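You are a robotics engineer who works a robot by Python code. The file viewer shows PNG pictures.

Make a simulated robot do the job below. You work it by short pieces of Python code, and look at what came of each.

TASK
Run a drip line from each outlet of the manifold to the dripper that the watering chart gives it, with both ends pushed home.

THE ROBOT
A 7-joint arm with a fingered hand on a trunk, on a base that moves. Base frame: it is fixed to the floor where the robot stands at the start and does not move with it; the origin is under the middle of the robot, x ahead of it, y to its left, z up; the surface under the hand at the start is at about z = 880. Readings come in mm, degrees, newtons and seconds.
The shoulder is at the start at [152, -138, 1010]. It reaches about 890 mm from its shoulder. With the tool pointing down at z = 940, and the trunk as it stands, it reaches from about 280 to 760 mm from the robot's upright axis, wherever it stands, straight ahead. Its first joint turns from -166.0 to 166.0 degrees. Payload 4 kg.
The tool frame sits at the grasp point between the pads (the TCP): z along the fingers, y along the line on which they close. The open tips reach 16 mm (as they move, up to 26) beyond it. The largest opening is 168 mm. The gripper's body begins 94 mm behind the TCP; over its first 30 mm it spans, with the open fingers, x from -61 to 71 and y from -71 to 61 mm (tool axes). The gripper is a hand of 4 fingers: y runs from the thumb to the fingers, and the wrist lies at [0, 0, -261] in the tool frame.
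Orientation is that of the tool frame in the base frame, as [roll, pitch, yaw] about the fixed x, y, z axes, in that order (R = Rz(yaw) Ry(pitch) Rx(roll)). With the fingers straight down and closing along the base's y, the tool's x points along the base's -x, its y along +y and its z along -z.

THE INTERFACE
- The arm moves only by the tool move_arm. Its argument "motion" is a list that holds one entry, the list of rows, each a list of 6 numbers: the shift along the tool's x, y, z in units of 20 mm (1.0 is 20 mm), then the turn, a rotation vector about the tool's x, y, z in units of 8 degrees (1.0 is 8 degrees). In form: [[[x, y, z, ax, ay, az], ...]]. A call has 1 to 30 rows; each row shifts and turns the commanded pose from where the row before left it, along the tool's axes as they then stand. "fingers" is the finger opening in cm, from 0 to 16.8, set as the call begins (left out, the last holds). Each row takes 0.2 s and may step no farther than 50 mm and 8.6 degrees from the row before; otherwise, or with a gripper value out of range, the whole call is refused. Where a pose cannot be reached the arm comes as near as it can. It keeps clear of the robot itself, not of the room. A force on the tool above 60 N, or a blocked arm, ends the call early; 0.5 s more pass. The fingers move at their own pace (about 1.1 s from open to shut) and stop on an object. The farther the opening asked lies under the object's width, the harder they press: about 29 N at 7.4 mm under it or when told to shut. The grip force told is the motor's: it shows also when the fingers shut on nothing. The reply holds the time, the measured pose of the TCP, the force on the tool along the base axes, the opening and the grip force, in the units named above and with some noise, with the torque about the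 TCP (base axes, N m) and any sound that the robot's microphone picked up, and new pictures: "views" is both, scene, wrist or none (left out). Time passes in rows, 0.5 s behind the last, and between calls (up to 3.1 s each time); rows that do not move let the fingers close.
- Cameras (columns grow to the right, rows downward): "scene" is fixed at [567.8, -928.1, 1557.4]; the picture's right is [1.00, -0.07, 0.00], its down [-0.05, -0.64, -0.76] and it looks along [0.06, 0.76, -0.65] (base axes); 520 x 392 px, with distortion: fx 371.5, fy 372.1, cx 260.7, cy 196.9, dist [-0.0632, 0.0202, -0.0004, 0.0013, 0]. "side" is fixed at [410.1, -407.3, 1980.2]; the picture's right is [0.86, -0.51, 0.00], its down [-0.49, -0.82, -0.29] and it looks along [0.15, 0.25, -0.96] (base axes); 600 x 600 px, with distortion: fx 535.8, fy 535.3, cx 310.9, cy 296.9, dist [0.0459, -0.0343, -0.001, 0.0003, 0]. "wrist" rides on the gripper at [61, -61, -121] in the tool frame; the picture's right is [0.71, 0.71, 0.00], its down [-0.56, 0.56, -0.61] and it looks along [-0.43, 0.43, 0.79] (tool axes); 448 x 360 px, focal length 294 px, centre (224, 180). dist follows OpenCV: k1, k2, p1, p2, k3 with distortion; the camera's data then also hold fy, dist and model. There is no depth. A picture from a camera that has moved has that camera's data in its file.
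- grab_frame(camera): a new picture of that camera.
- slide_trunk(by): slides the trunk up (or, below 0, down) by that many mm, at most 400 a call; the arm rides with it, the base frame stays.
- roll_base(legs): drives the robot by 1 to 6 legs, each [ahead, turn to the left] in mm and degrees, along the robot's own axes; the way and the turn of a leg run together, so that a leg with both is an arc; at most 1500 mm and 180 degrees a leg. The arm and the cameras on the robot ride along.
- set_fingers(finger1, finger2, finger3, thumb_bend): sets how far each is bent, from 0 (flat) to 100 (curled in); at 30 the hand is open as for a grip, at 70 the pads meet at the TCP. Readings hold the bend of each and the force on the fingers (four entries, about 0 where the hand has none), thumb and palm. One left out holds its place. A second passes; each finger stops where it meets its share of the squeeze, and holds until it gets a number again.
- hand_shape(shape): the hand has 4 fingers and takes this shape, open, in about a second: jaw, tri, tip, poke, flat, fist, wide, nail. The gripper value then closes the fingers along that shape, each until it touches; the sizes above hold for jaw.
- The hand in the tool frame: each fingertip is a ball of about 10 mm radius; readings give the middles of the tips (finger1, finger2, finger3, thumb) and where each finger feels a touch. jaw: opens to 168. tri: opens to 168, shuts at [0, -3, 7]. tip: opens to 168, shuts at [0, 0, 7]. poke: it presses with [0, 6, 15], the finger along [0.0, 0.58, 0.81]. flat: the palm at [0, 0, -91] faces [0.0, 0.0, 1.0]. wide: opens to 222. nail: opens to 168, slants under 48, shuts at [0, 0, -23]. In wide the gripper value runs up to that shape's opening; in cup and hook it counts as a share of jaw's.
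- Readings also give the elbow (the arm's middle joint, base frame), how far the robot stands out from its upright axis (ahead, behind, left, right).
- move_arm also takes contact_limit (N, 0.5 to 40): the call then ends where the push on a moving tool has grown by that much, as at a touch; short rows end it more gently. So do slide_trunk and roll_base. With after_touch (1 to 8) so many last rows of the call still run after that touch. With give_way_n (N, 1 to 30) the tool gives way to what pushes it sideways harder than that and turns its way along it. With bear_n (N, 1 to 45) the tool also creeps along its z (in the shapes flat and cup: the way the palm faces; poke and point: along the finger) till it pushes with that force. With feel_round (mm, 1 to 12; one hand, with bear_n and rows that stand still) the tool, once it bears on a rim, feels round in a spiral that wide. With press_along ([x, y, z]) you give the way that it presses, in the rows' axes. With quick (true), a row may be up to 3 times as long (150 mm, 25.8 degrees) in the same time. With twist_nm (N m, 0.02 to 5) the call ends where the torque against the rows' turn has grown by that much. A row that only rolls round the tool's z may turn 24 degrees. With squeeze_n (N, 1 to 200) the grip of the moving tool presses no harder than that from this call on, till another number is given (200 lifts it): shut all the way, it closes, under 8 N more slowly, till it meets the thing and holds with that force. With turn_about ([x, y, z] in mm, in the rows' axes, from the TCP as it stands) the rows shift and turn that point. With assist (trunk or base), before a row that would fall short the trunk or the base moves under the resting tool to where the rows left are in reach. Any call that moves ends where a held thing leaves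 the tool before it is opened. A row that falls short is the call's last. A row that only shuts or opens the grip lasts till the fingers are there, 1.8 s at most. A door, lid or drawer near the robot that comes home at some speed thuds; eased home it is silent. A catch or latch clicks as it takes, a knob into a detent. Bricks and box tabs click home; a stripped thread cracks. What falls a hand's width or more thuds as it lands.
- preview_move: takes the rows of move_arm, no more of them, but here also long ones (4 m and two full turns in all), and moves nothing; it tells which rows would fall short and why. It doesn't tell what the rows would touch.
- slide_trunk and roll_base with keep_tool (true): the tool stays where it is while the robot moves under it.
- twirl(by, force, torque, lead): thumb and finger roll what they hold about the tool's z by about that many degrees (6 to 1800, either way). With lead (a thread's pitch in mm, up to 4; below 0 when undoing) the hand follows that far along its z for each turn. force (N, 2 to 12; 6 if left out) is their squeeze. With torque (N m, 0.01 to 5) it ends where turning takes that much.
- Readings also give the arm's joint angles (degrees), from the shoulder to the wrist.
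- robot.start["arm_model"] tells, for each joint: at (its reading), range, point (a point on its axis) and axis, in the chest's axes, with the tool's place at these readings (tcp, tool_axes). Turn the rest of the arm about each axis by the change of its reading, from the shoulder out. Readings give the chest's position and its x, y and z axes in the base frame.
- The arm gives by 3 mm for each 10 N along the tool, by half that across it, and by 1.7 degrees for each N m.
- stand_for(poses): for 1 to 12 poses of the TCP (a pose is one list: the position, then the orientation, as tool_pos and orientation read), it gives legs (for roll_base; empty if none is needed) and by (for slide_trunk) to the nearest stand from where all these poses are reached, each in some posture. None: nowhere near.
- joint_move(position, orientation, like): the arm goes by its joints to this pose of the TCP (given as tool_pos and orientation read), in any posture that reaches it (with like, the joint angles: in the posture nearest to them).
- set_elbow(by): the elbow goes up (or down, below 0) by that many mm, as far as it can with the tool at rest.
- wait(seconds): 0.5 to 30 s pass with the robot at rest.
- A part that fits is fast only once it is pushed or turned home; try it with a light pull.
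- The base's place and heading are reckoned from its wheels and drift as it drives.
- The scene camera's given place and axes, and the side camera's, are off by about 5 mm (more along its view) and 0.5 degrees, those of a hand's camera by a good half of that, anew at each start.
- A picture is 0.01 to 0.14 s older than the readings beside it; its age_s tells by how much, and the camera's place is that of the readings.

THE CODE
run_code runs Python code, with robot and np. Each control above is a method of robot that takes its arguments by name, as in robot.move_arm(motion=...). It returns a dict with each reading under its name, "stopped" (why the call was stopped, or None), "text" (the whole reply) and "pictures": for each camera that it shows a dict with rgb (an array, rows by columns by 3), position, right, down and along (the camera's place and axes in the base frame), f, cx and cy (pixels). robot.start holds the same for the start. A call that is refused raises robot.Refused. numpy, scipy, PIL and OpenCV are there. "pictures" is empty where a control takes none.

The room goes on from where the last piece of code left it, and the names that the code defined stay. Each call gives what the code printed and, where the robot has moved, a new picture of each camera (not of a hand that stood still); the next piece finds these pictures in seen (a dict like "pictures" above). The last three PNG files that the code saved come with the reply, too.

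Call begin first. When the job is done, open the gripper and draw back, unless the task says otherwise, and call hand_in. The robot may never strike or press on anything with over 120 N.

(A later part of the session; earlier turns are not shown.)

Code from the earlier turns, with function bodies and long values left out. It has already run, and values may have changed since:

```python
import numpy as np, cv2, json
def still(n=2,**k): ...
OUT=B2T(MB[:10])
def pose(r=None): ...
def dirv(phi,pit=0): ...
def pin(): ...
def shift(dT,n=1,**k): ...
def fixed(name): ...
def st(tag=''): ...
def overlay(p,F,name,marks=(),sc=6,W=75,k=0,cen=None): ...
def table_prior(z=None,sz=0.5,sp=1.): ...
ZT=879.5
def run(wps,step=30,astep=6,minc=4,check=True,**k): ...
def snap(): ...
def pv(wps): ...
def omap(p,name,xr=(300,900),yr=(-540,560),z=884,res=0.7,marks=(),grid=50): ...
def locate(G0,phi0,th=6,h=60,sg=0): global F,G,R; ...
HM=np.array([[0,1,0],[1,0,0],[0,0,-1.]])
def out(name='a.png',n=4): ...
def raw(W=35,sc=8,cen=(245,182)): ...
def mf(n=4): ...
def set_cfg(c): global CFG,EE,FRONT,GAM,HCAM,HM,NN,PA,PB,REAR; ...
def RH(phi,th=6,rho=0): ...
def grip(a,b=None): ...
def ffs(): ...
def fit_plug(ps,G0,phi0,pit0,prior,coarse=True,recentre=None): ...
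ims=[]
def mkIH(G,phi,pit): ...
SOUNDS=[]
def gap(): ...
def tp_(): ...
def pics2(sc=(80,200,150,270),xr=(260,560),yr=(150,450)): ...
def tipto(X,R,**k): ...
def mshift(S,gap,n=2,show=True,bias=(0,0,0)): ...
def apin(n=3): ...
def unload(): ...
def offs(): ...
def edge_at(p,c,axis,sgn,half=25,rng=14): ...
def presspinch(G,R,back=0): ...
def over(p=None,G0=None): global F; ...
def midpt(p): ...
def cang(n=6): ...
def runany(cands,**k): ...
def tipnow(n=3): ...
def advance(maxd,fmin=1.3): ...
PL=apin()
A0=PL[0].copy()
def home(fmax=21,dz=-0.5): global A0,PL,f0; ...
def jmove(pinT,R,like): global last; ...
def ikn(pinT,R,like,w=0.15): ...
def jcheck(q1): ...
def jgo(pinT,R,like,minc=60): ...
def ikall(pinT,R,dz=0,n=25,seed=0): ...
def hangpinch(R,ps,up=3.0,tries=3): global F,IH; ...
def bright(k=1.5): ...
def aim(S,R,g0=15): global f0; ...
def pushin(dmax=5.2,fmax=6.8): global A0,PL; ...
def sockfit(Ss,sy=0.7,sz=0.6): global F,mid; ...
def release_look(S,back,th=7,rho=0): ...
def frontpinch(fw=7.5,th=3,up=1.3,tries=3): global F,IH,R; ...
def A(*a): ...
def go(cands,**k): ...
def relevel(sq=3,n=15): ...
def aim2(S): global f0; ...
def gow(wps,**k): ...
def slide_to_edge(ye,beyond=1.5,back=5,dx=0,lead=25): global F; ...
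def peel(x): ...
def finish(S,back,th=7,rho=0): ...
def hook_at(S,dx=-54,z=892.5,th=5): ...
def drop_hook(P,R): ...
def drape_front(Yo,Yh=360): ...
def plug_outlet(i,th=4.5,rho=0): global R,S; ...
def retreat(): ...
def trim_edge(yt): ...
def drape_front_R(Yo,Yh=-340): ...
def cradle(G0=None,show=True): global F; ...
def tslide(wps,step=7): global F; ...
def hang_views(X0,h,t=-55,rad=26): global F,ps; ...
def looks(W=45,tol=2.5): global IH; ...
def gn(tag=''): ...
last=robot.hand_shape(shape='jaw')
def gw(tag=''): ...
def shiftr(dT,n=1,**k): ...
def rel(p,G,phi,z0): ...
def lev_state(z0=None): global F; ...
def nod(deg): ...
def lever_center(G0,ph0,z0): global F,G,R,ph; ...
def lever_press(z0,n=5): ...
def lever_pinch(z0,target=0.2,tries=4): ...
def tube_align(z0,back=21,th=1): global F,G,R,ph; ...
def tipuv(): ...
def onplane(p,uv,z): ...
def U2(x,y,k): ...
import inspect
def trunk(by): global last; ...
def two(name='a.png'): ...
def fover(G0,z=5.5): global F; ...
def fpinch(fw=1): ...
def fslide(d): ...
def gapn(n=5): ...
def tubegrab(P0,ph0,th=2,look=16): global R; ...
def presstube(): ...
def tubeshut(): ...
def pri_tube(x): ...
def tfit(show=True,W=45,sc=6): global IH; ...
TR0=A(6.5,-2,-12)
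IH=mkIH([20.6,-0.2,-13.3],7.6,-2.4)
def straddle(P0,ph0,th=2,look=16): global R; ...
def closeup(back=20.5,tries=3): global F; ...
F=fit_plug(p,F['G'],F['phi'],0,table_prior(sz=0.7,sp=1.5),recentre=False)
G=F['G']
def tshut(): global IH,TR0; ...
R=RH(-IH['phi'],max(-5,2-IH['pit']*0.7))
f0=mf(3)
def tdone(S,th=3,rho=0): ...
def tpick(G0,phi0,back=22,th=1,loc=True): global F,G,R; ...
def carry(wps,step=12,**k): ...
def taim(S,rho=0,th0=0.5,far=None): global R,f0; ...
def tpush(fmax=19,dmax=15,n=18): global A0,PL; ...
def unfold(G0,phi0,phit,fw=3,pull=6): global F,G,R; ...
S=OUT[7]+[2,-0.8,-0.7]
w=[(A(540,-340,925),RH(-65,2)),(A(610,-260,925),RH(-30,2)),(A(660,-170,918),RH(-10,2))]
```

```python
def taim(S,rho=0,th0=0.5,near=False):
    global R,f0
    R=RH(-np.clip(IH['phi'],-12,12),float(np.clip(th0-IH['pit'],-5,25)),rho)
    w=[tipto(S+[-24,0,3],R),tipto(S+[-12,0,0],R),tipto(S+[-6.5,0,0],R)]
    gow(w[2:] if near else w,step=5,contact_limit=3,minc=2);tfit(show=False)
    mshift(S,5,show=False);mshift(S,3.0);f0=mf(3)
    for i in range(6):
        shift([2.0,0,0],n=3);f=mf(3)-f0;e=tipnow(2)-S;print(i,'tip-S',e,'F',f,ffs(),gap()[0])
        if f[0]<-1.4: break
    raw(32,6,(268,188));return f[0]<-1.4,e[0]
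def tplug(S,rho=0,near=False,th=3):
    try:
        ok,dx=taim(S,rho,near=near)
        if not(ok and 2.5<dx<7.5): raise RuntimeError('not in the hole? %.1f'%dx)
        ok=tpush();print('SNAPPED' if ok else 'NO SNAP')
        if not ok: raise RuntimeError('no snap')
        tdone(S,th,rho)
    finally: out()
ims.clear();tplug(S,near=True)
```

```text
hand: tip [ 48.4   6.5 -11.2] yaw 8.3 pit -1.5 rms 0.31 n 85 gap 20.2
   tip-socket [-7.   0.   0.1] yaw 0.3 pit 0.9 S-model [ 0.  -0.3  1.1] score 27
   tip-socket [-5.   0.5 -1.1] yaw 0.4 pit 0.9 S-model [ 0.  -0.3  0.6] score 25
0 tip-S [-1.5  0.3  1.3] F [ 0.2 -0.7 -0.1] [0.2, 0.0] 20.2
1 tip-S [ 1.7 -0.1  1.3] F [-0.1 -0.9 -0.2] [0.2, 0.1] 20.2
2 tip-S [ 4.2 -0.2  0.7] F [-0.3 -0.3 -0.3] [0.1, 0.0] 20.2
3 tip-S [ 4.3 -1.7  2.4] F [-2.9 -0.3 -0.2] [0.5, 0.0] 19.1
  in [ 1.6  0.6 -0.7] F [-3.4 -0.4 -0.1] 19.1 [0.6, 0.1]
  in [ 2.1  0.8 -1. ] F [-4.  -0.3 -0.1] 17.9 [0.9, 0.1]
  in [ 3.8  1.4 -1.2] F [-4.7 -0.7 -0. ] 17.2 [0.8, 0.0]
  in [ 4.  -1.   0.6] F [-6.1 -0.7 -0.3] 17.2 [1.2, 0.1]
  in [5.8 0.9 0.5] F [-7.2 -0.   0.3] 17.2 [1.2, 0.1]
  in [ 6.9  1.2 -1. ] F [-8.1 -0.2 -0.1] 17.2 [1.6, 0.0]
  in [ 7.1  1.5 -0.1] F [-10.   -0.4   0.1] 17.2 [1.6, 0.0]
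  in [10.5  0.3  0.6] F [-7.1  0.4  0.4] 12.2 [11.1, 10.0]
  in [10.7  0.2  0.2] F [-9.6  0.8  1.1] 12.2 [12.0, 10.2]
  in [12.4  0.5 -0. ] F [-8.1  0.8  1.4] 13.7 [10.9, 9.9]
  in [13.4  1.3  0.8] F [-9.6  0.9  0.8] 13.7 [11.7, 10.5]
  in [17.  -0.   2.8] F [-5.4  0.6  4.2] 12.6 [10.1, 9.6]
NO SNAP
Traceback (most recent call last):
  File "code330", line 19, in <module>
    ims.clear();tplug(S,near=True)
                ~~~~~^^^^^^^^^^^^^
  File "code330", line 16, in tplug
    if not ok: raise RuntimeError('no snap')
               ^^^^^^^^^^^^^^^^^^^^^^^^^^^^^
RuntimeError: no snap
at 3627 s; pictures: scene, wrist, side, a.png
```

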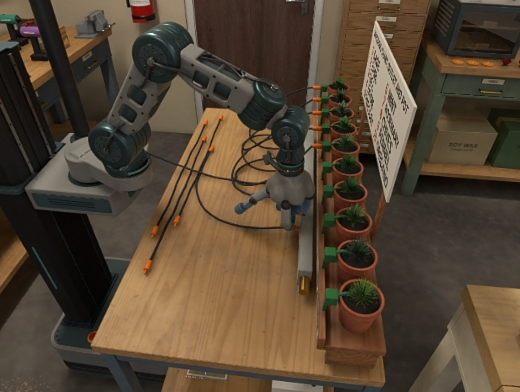

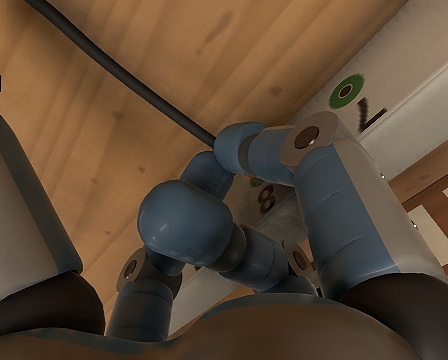

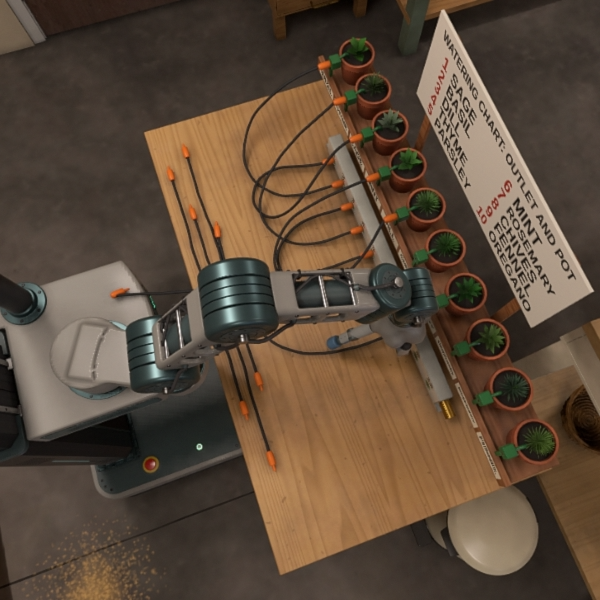

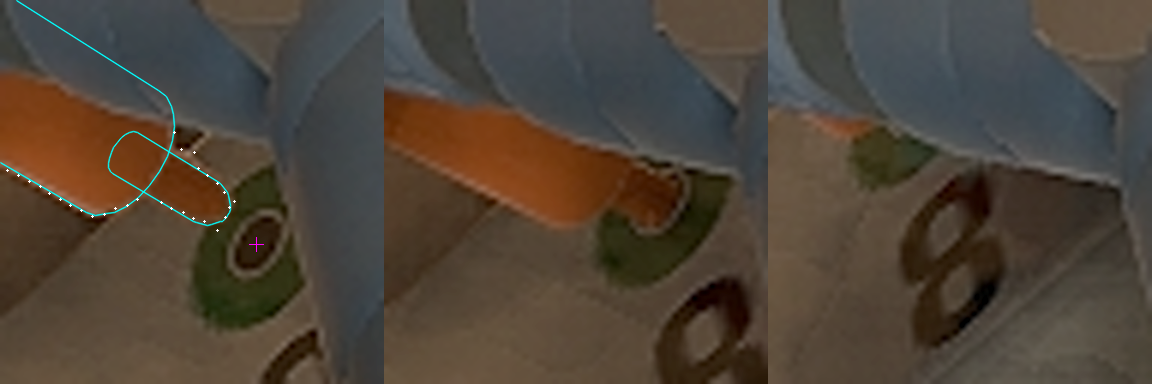

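```python
def tpush(fmax=17,dmax=13,n=16):
    global PL,A0
    PL=apin();A0=PL[0].copy();n0=len(SOUNDS);snapped=False
    for i in range(n):
        P_,f=PL;e=P_-A0;c=np.clip(-0.35*e[1:]*(np.abs(e[1:])>0.8),-0.6,0.6)
        r=shift([1.5,c[0],c[1]],n=2);PL=apin(2);P_,f=PL
        print('  in',(P_-A0).round(1),'F',(f-f0).round(1),gap()[0],ffs())
        snapped=any('snap' in s_[1] for s_ in SOUNDS[n0:])
        if snapped or min(ffs())>5 or f0[0]-f[0]>fmax or (P_-A0)[0]>dmax: break
    raw(32,6,(268,188));return snapped
def tplug(S,rho=0,near=False,th=3):
    try:
        ok,dx=taim(S,rho,near=near)
        if not(ok and 2.5<dx<7.5): raise RuntimeError('not in the hole? %.1f'%dx)
        ok=tpush();print('SNAPPED' if ok else 'no snap yet')
        tdone(S,th,rho)
        if not ok: rehome(S,th,rho)
    finally: out()
def rehome(S,th=3,rho=0):
    e=F['G']-S
    if F['rms']>0.6 or not(-23<e[0]<-13) or abs(e[1])>4 or abs(e[2])>4: raise RuntimeError('plug not as expected %s'%e)
    grip(64);ok=home();run([(S+[-42,0,12],RH(0,th,rho))],step=4,astep=2,minc=-4,check=False);sockfit(S,sy=1.5,sz=1.2);print('G-S',F['G']-S);return ok
ims.clear()
try: tdone(S);rehome(S)
finally: out()
```

```text
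G [ 738.9 -142.6  905. ] phi -0.4 pit 0.4 rms 0.16 n 100
G-mid [ 23.5  -0.5 -12.6]
G-S [-16.8  -0.7  -0.2]
T pin [ 718.3 -142.5  904.1] F [ 0.2 -0.2  0.2] b [69.0, 69.0] ff [0.2, 0.1] tips [11.7 -6.1] [-11.2  -7.3] gap 22.9 touch None 
   0 [ 0.6  0.1 -0.3] F [-4.2  0.5  0.3] 22.3
   1 [ 1.5  0.6 -0.2] F [-8.2  0.4  0.9] 21.5
   2 [ 1.   0.3 -0.2] F [-10.1   0.6  -0.2] 21.5
   >> heard: snap
   3 [4.7 0.8 0.6] F [-9.   0.8  0.3] 21.5
   4 [ 5.5 -1.2 -0.3] F [-11.3   0.8   1. ] 21.5
   5 [ 7.2 -0.5  0.3] F [-14.5   0.2   1.9] 21.5
unloaded [-1.2  0.7  0.8]
SNAPPED
G [ 740.  -142.2  904.8] phi -0.4 pit 0.4 rms 0.19 n 98
G-mid [ 25.6  -0.1 -10.6]
G-S [-15.7  -0.3  -0.4]
at 3657 s; pictures: scene, wrist, side, a.png
```

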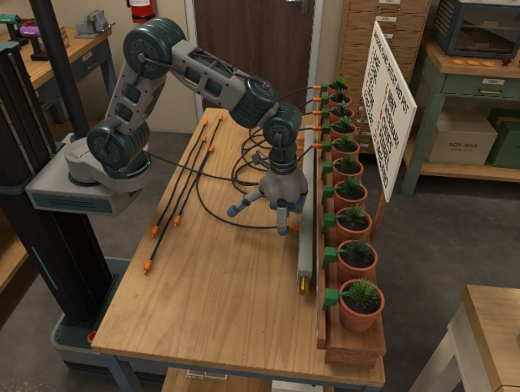

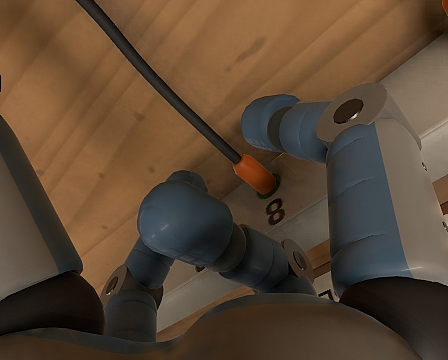

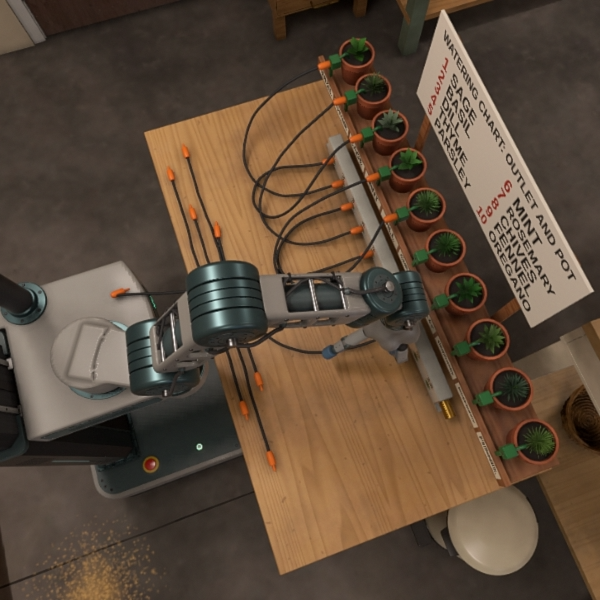

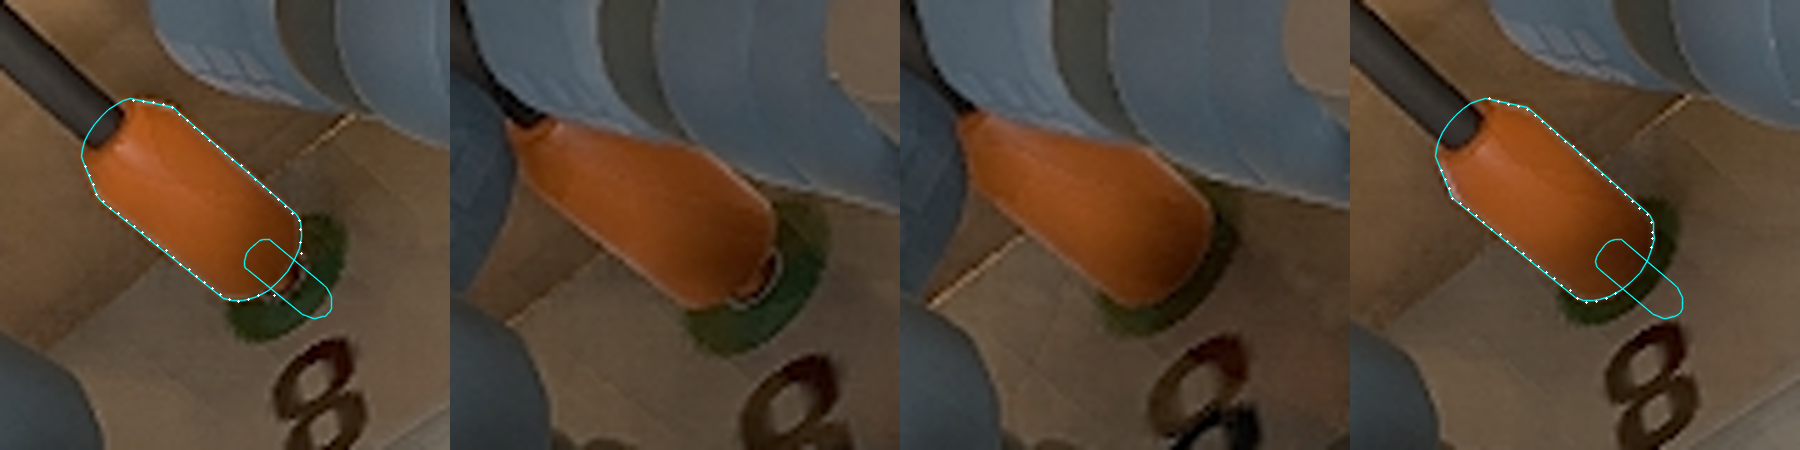

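```python
shift([-14,0,40],n=5,contact_limit=3)
w=[(A(600,-180,1010),RH(-30,3)),(A(450,-150,1000),RH(-88,2))];print(pv(w));go(w,step=22);st();ims.clear()
try: tpick((437,-136),-90)
finally: out(n=3)
```

```text
('every row is in reach', (54.1, 'f1', 'manifold'))
 pin [ 450.  -150.5  998.1] F [-0.3  0.5 -0.7] bend [62.0, 100.0, 62.0, 0.0] ff [0.1, 0.1, 0.1, 0.0, 0.0, 0.0] j [29, -11, -37, 145, 6, 71, 63] chest 1090.1  
G [ 439.1 -136.8  884.3] phi -90.8 pit -1.2 rms 0.26 n 120
G [ 438.5 -137.3  886.5] phi -90.8 pit -0.7 rms 0.22 n 123
G [ 439.7 -136.7  887. ] phi -90.5 pit 0.1 rms 0.24 n 117
G [ 438.1 -136.9  886.8] phi -90.3 pit 0.1 rms 0.23 n 111
[[ -22.    22.7   23.6]
 [ -45.8    0.8   83.6]
 [ -21.5  -20.8   23.4]
 [-147.9    0.6   43.3]]
down F [-0.6 -0.6  1.2] b [67.0, 67.0] ff [0.1, 0.0] tip z [895.  894.9] gap 31.8 touch []
   rel [-21.9   0.2  14.9] phi -89.9 rms 0.27
   rear in hand [  7.6  -0.  -14.8]
72 F [-0.2  0.   0.5] b [71.0, 71.0] ff [0.0, 0.1] tip z [896.8 897.7] gap 15.2 touch []
shut F [-0.2 -0.   0.2] b [71.0, 71.0] ff [0.0, 0.0] tip z [898.2 897.8] gap 14.6 touch []
    hand: tip [33.1 -7.3 16.9] yaw -17.2 pit 50.4 rms 0.44 n 20 gap 14.6
up F [-0.3  0.2 -0.4] b [71.0, 71.0] ff [0.1, 0.0] tip z [917.4 917. ] gap 14.6 touch []
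Traceback (most recent call last):
  File "code332", line 3, in <module>
    try: tpick((437,-136),-90)
         ~~~~~^^^^^^^^^^^^^^^^
  File "code324", line 8, in tpick
    if Fh is None or Fh['rms']>0.4 or abs(Fh['pit'])>15: raise RuntimeError('not held')
                                                         ^^^^^^^^^^^^^^^^^^^^^^^^^^^^^^
RuntimeError: not held
at 3681 s; pictures: scene, wrist, side, a.png
```

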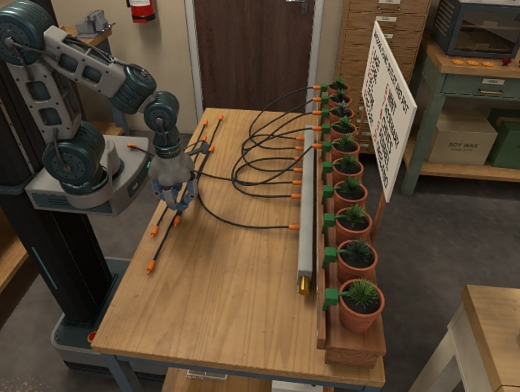

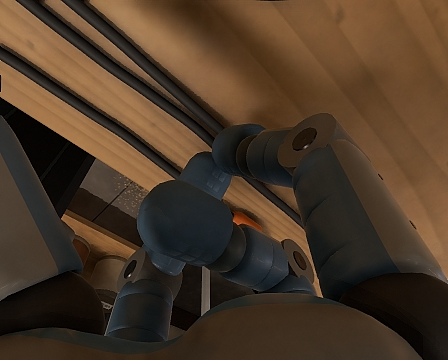

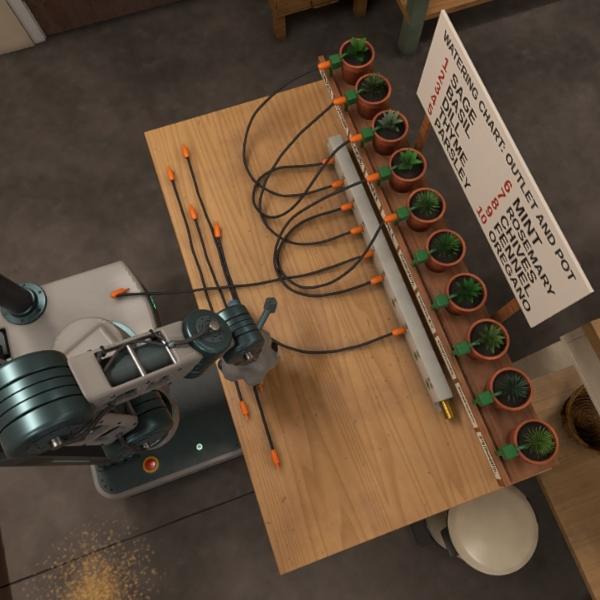

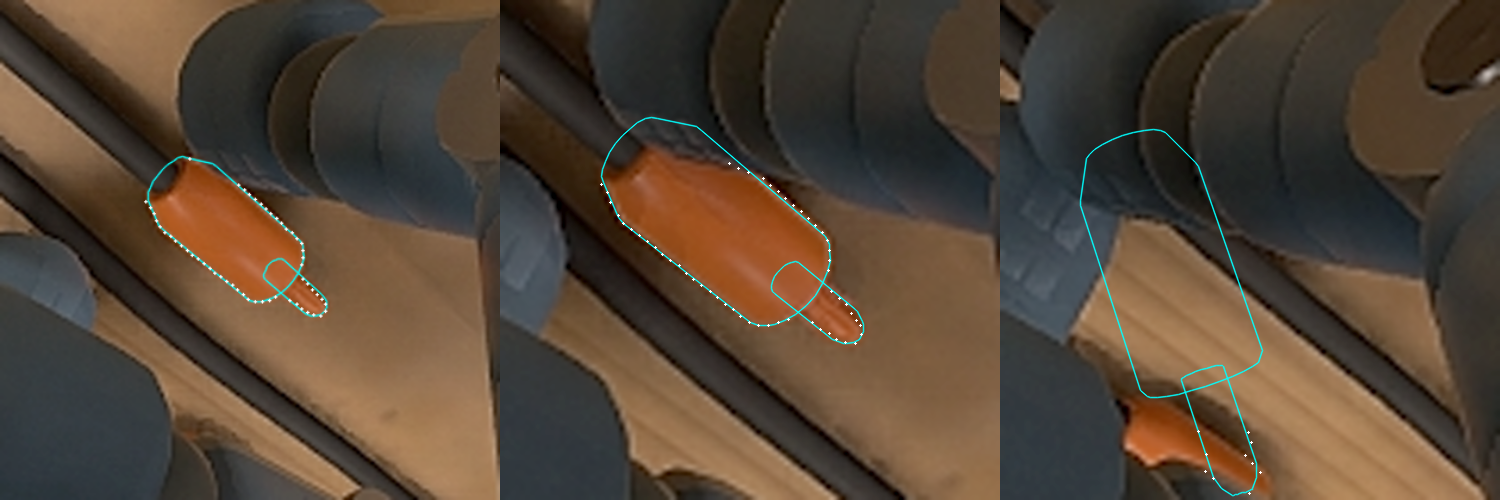

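```python
grip(60);go([(A(455,-160,975),RH(-90,1))],step=12,contact_limit=3);p=snap();omap(p,'b.png',xr=(350,560),yr=(-330,-30),z=884,res=0.3,grid=25)
go([(A(600,-330,1060),RH(-70,3))],step=25);omap(fixed('side'),'a.png',xr=(330,800),yr=(-350,480),res=0.6)
```

```text
at 3688 s; pictures: scene, wrist, side, b.png, a.png
```

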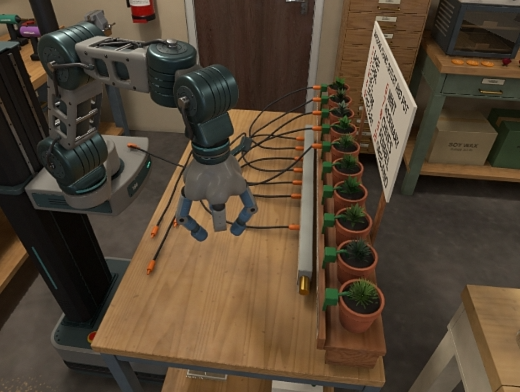

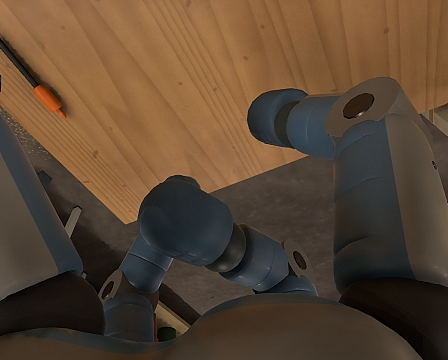

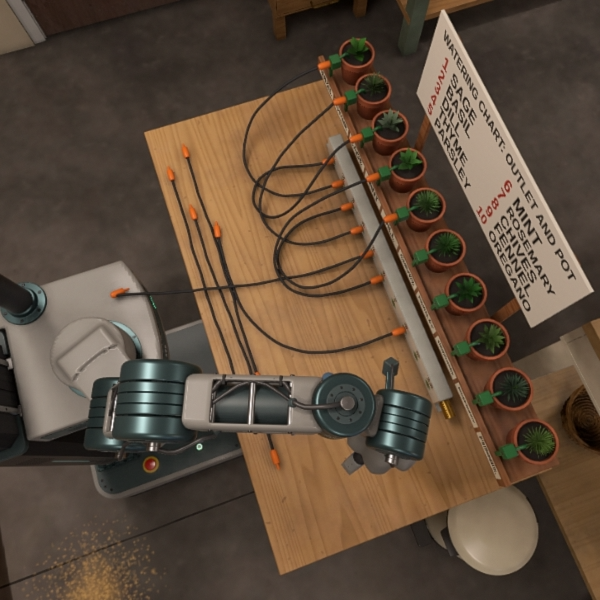

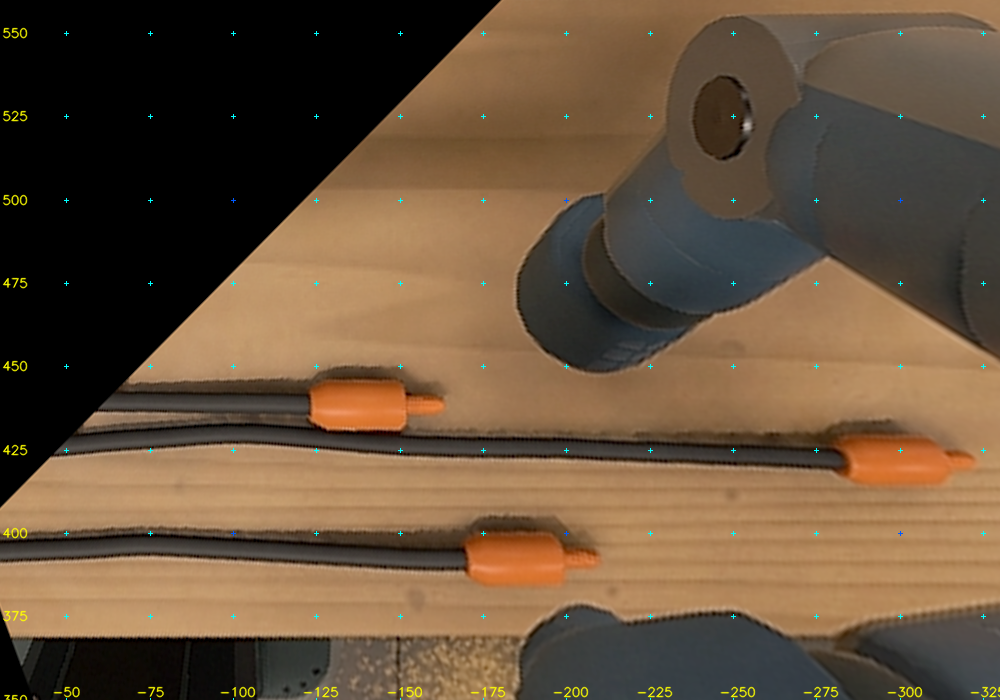

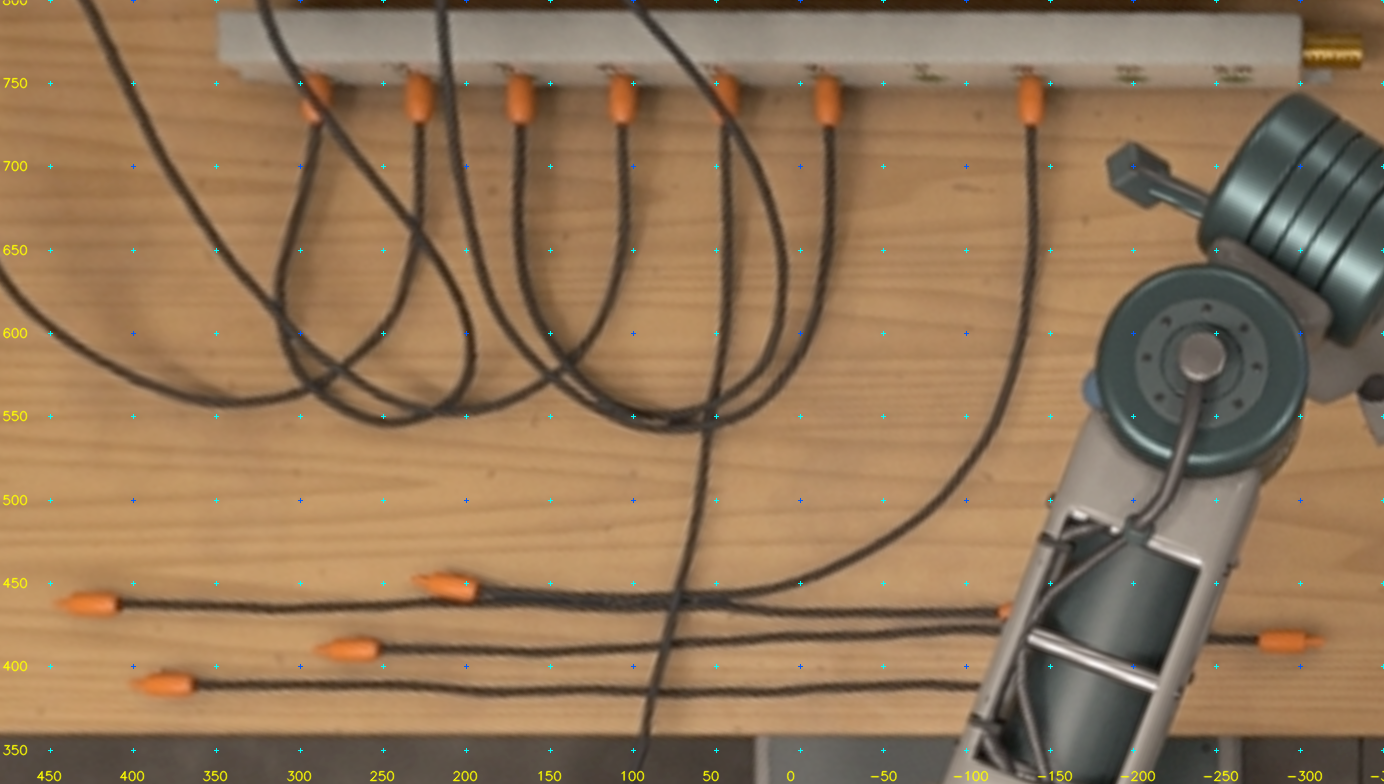

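```python
def tpick(G0,phi0,back=22,th=1,loc=True):
    global F,R,G
    if loc: grip(58);locate(G0,phi0,th=th,h=55)
    tube_align(ZT,back=back,th=th);grip(67);shift([0,0,-5.5],n=8,contact_limit=1.8);gw('down')
    def zt():
        tp,Rr=pose();return (tp+np.array(last['fingertips'])@Rr.T)[[PA,PB],2].mean()
    if zt()>ZT+13: shift([0,0,ZT+11.5-zt()],n=3,contact_limit=2.5);still(2);gw('down')
    if zt()>ZT+13.7: raise RuntimeError('landed high')
    closeup(back,tries=2);tshut();shiftr([0,0,20],n=6);robot.wait(seconds=0.5);p,Fh=tfit(sc=5,W=50);gw('up')
    if Fh is None or Fh['rms']>0.4 or abs(Fh['pit'])>15: raise RuntimeError('not held')
ims.clear();go([(A(450,-300,980),RH(-90,2))],step=25)
try: tpick((422,-297),-91)
finally: out('b.png',n=3)
w=[(A(435,-270,1000),RH(-86,8)),(A(470,-240,1060),RH(-72,12)),(A(570,-180,1030),RH(-40,10)),(A(640,-110,960),RH(-12,4)),(A(665,-90,925),RH(-6,2))]
print(pv(w));carry(w);tfit(show=False);pics2(sc=(100,300,130,330),xr=(340,800),yr=(-200,260))
```

```text
G [ 421.4 -292.2  884.2] phi -90.9 pit -1.1 rms 0.24 n 125
G [ 423.3 -291.   886.1] phi -90.8 pit -0.8 rms 0.24 n 119
G [ 423.3 -290.3  887.1] phi -91.1 pit 0.3 rms 0.21 n 126
G [ 424.1 -290.2  886.3] phi -91.2 pit -0.2 rms 0.21 n 125
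[[ -23.7   22.1   20.6]
 [ -47.1    0.4   80.6]
 [ -22.8  -21.9   20.3]
 [-149.4   -0.2   40.7]]
down F [-0.6  1.2 -0.6] b [67.0, 67.0] ff [0.1, 0.1] tip z [890.6 890.8] gap 31.9 touch []
   rel [-23.9   0.9  11.6] phi -90.5 rms 0.26
   rel [-20.3  -0.6  11.5] phi -90.6 rms 0.21
   rear in hand [  8.1  -1.1 -11.9]
72 F [-0.1 -0.2 -0.1] b [70.0, 70.0] ff [0.1, 0.1] tip z [892.3 893. ] gap 21.4 touch []
shut F [-0.   0.1 -0.2] b [70.0, 70.0] ff [0.0, 0.1] tip z [892.3 892.9] gap 20.6 touch []
no fit
up F [-0.2 -0.1  0.3] b [70.0, 70.0] ff [0.0, 0.0] tip z [912.3 912.9] gap 20.6 touch []
Traceback (most recent call last):
  File "code334", line 12, in <module>
    try: tpick((422,-297),-91)
         ~~~~~^^^^^^^^^^^^^^^^
  File "code334", line 10, in tpick
    if Fh is None or Fh['rms']>0.4 or abs(Fh['pit'])>15: raise RuntimeError('not held')
                                                         ^^^^^^^^^^^^^^^^^^^^^^^^^^^^^^
RuntimeError: not held
at 3710 s; pictures: scene, wrist, side, b.png
```

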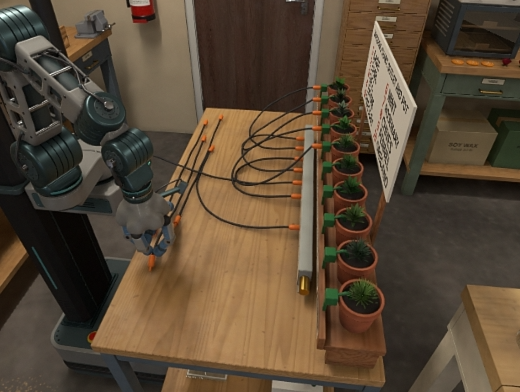

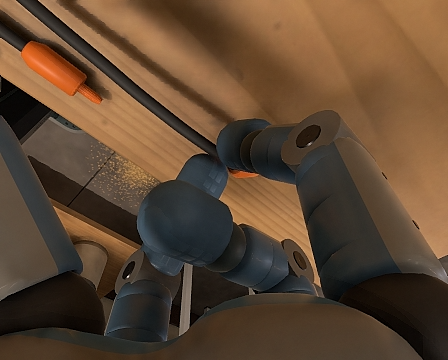

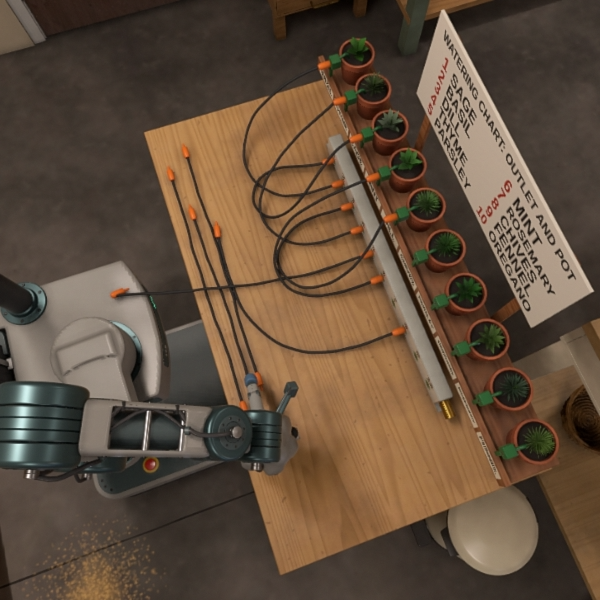

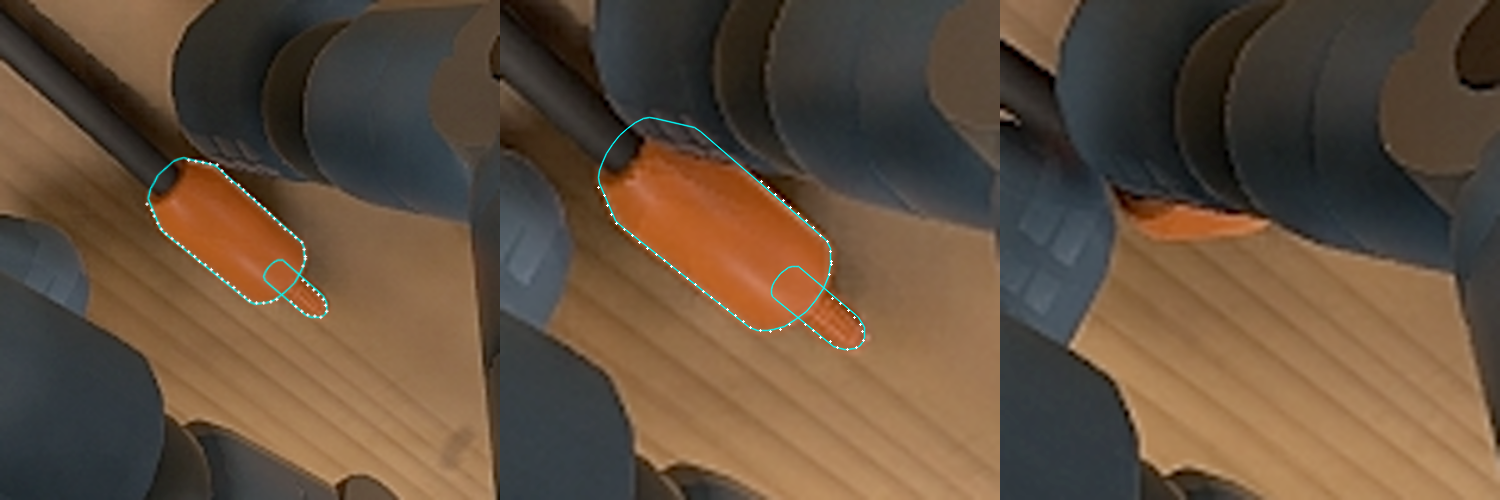

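```python
def closeup(back=21,tries=4,n=3):
    "fingers astride the tube on the table: get back mm behind the plug's middle"
    global F,REL
    for i in range(tries):
        ms=[];hs=[]
        for j in range(n):
            p=snap();F=fit_plug(p,F['G'],F['phi'],0,table_prior(sz=1.2,sp=1.5),recentre=False,coarse=(j==0));r=rel(p,F['G'],F['phi'],ZT);ms.append((r[0]+r[2])/2)
            tp,Rr=p['tool'];hs.append(np.r_[HM@Rr.T@(F['G']-tp),HM@Rr.T@F['d']])
        m=np.mean(ms,0);ph=F['phi'];REL=np.mean(hs,0)
        print('   rel',m.round(1),'sd',np.std(ms,0).round(1),'phi %.1f rms %.2f'%(ph,F['rms']),'G in hand',REL[:3])
        if (abs(m[0]+back)<0.6 and abs(m[1])<1.2) or i==tries-1: break
        shiftr(dirv(ph)*(-back-m[0])-dirv(ph+90)*m[1],n=3)
    ims.append(overlay(p,F,None,sc=5,W=50));return m
def tshut():
    global IH,TR0
    G_=REL[:3];d_=REL[3:]/np.linalg.norm(REL[3:])
    IH=mkIH(G_,np.degrees(np.arctan2(d_[1],d_[0])),np.degrees(np.arcsin(d_[2])));TR0=G_-d_*14;print('   rear in hand',TR0)
    still(1,squeeze_n=200);grip(69);grip(72);grip(100);gw('shut');TR0[1]=(HM@np.array(last['fingertips'])[[PA,PB]].mean(0))[1]
def tpick(G0,phi0,back=21,th=1,loc=True):
    global F,R,G
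    if loc: grip(58);locate(G0,phi0,th=th,h=55)
    tube_align(ZT,back=back,th=th);grip(67);shift([0,0,-5.5],n=8,contact_limit=1.8);gw('down')
    def zt():
        v=[]
        for i in range(2): still(1);tp,Rr=pose();v.append((tp+np.array(last['fingertips'])@Rr.T)[[PA,PB],2].mean())
        return np.mean(v)
    z=zt()
    if z>ZT+12.7: shift([0,0,ZT+11.5-z],n=3,contact_limit=2.5);z=zt();gw('down')
    if z>ZT+13.7: raise RuntimeError('landed high')
    closeup(back);tshut();shiftr([0,0,20],n=6);robot.wait(seconds=0.5);p,Fh=tfit(sc=5,W=50);gw('up')
    if Fh is None or Fh['rms']>0.4 or abs(Fh['pit'])>15: raise RuntimeError('not held')
ims.clear();shiftr([0,4,-19],n=6);grip(68);grip(64);shift([0,0,14],n=3);F['G']=F['G']+[0,4,0];over()
try: tpick(None,None,loc=False)
finally: out('b.png',n=3)
```

```text
G [ 424.3 -286.8  886.8] phi -94.8 pit -0.2 rms 0.25 n 104
G [ 423.6 -286.9  886.8] phi -94.6 pit 0.3 rms 0.24 n 126
G [ 423.7 -286.7  886.7] phi -94.8 pit -0.4 rms 0.24 n 105
[[ -20.2   20.3   22.4]
 [ -43.5   -0.6   83.2]
 [ -19.2  -23.1   22.3]
 [-145.7   -1.7   43.1]]
down F [-0.2  1.3 -0.4] b [67.0, 67.0] ff [0.0, 0.0] tip z [892.2 891.9] gap 32.0 touch []
   rel [-22.    1.6  12.8] sd [0. 0. 0.] phi -94.5 rms 0.24 G in hand [ 21.7  -1.6 -11.7]
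   rel [-20.7  -1.1  11.3] sd [0. 0. 0.] phi -94.9 rms 0.22 G in hand [ 20.5   1.  -10.4]
   rear in hand [  6.5   1.  -10.2]
shut F [ 0.1 -0.1 -0.4] b [70.0, 70.0] ff [0.3, 0.0] tip z [890.5 891.1] gap 18.7 touch []
    hand: tip [ 47.3   4.9 -12.3] yaw 7.5 pit -3.0 rms 0.26 n 78 gap 18.7
up F [ 0.2  0.4 -0.5] b [70.0, 70.0] ff [0.2, 0.0] tip z [910.3 910.9] gap 18.7 touch []
at 3730 s; pictures: scene, wrist, side, b.png
```

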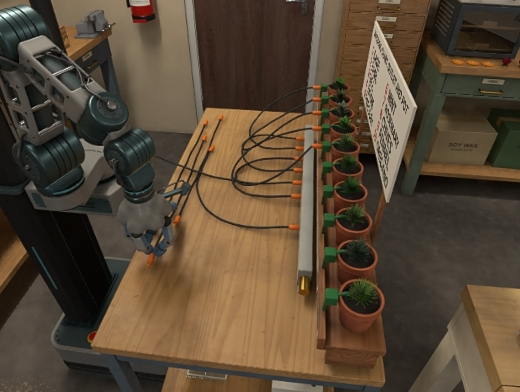

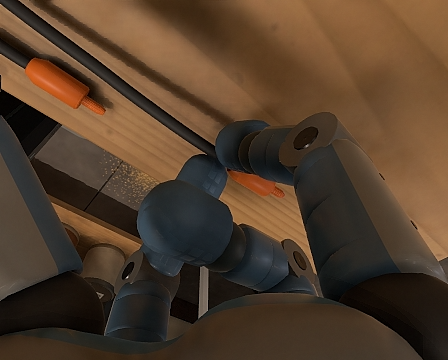

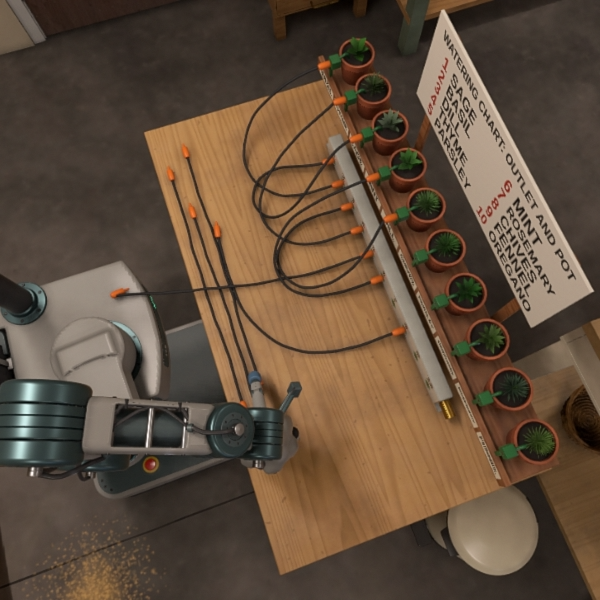

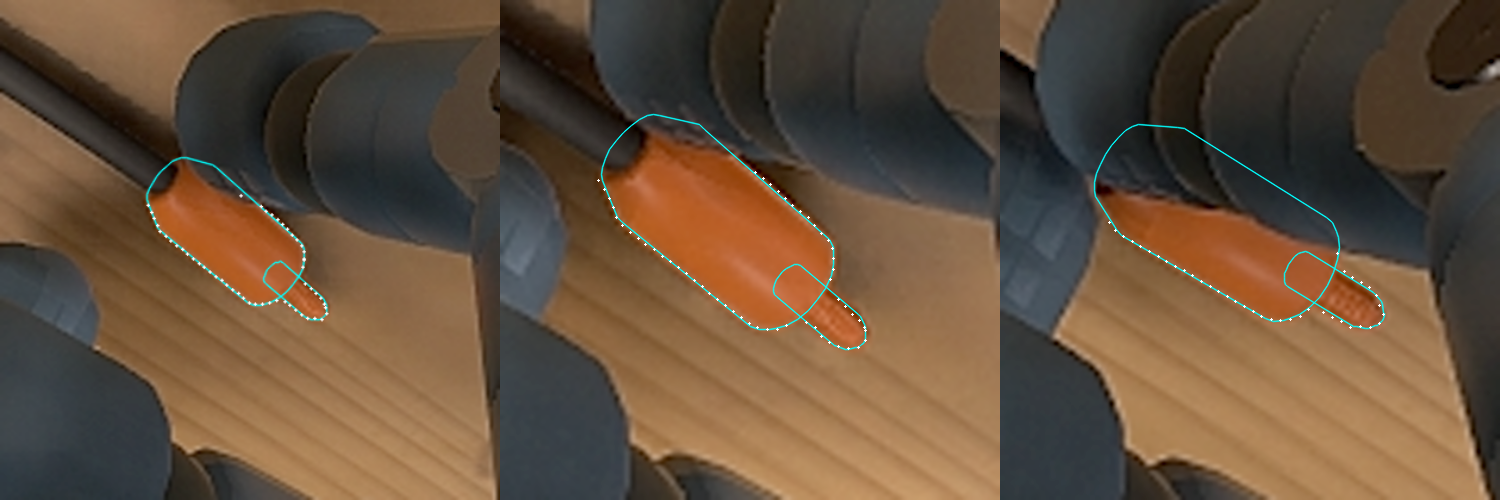

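```python
closeup.__defaults__=(21,4,1)
w=[(A(435,-270,1000),RH(-88,8)),(A(470,-240,1060),RH(-74,12)),(A(570,-180,1030),RH(-42,10)),(A(640,-110,960),RH(-14,4)),(A(665,-90,925),RH(-8,2))]
print(pv(w));ims.clear();carry(w);tfit(sc=5,W=50);out('b.png');pics2(sc=(100,300,130,330),xr=(340,800),yr=(-200,260))
```

```text
('every row is in reach', (47.4, 'f1', 'table'))
   [ 435. -271.  999.] F [-0.3  0.1 -0.6] b 70.0 70.0 18.7 [81, -70, -12, 128, 16, 61, 62]
   [ 469. -239. 1061.] F [-0.   0.2 -0.3] b 70.0 70.0 18.7 [72, -77, -15, 119, 37, 70, 43]
   [ 570. -182. 1030.] F [0.1 0.3 0.5] b 70.0 70.0 18.7 [66, -71, -2, 112, 17, 62, 32]
   [ 640. -110.  960.] F [ 0.  -0.6 -0.5] b 70.0 70.0 18.7 [62, -68, 18, 100, 2, 59, 19]
   [665. -91. 925.] F [-0.   0.2  0. ] b 70.0 70.0 18.7 [58, -66, 25, 96, 1, 56, 15]
    hand: tip [47.1  5.8 -7.9] yaw 8.5 pit 3.2 rms 0.25 n 86 gap 18.7
at 3743 s; pictures: scene, wrist, side, b.png, a.png
```

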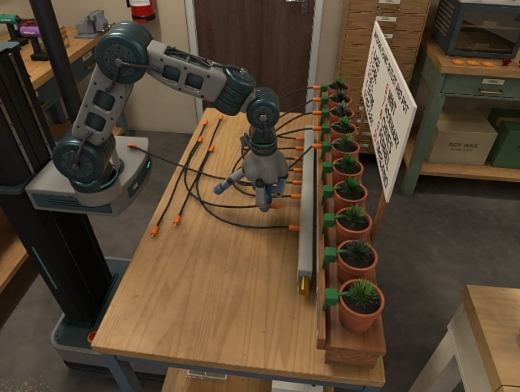

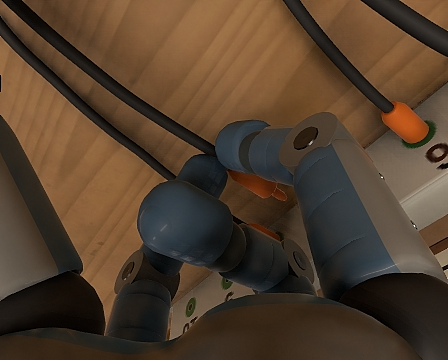

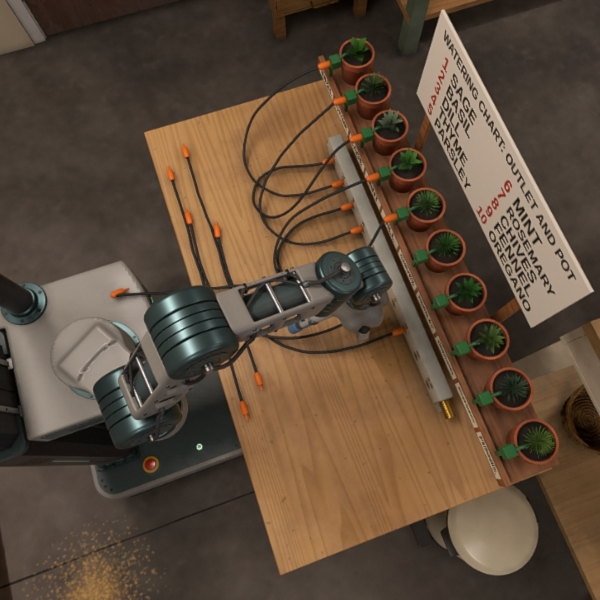

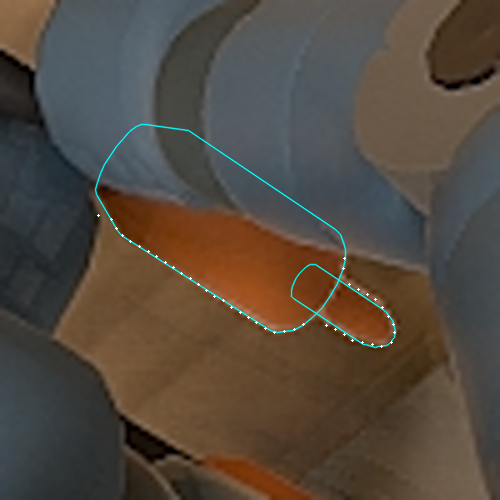

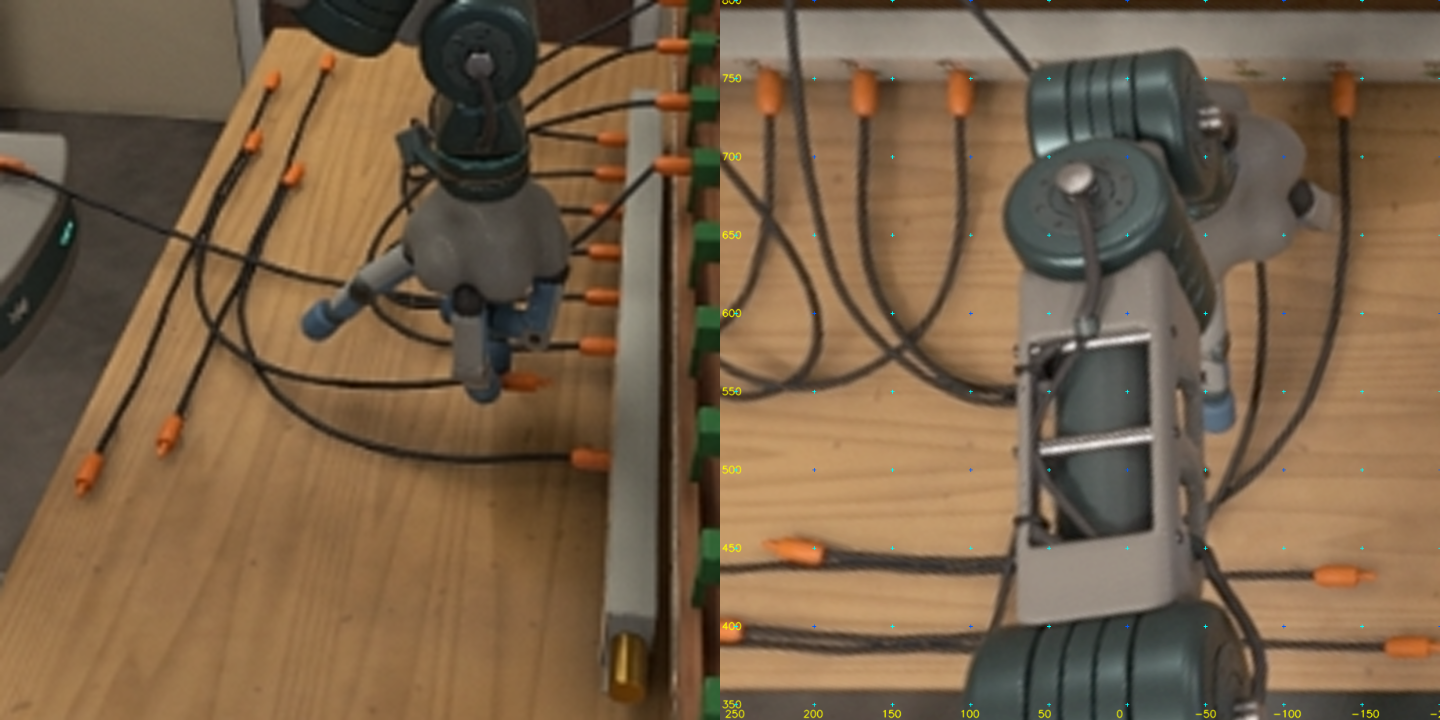

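```python
ims.clear();S=OUT[6]+[2,-0.8,-0.3];tplug(S)
```

```text
hand: tip [47.8  4.9 -9.4] yaw 7.4 pit 0.9 rms 0.30 n 87 gap 18.7
Traceback (most recent call last):
  File "code337", line 1, in <module>
    ims.clear();S=OUT[6]+[2,-0.8,-0.3];tplug(S)
                                       ~~~~~^^^
  File "code331", line 13, in tplug
    ok,dx=taim(S,rho,near=near)
          ~~~~^^^^^^^^^^^^^^^^^
  File "code330", line 6, in taim
    mshift(S,5,show=False);mshift(S,3.0);f0=mf(3)
    ~~~~~~^^^^^^^^^^^^^^^^
  File "code133", line 9, in mshift
    if not es: raise RuntimeError('socket not seen, score %.0f'%sc_)
               ^^^^^^^^^^^^^^^^^^^^^^^^^^^^^^^^^^^^^^^^^^^^^^^^^^^^^
RuntimeError: socket not seen, score 15
at 3755 s; pictures: scene, wrist, side
```

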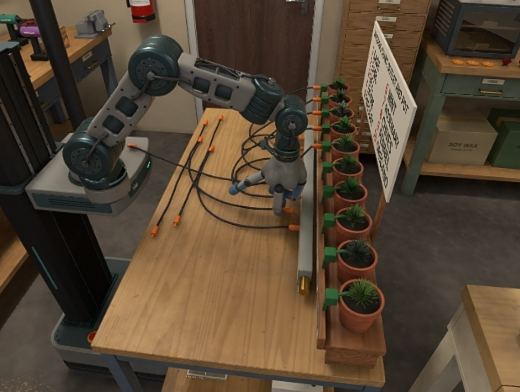

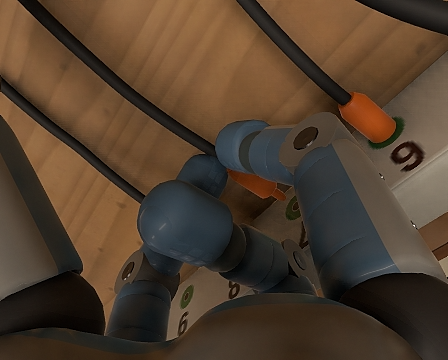

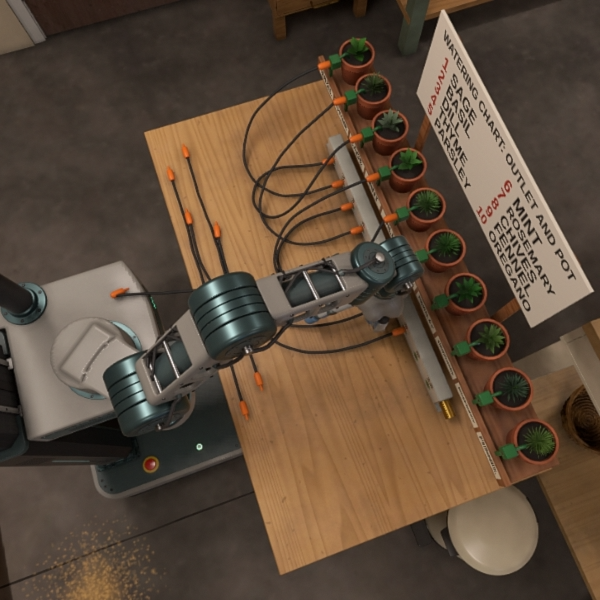

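```python
exec(inspect.getsource(mshift).replace('if sc_>=16','if sc_>=SCMIN'));SCMIN=12
ims.clear(); mshift(S,None); p=snap(); ims.append(cv2.resize(np.clip(p['rgb'][90:170,335:415]*1.5,0,255).astype(np.uint8),(480,480),interpolation=cv2.INTER_CUBIC)); out()
```

```text
tip-socket [-7.  -2.  -2.7] yaw -0.7 pit -1.7 S-model [0.  0.5 1.4] score 14
at 3761 s; pictures: scene, wrist, side, a.png
```

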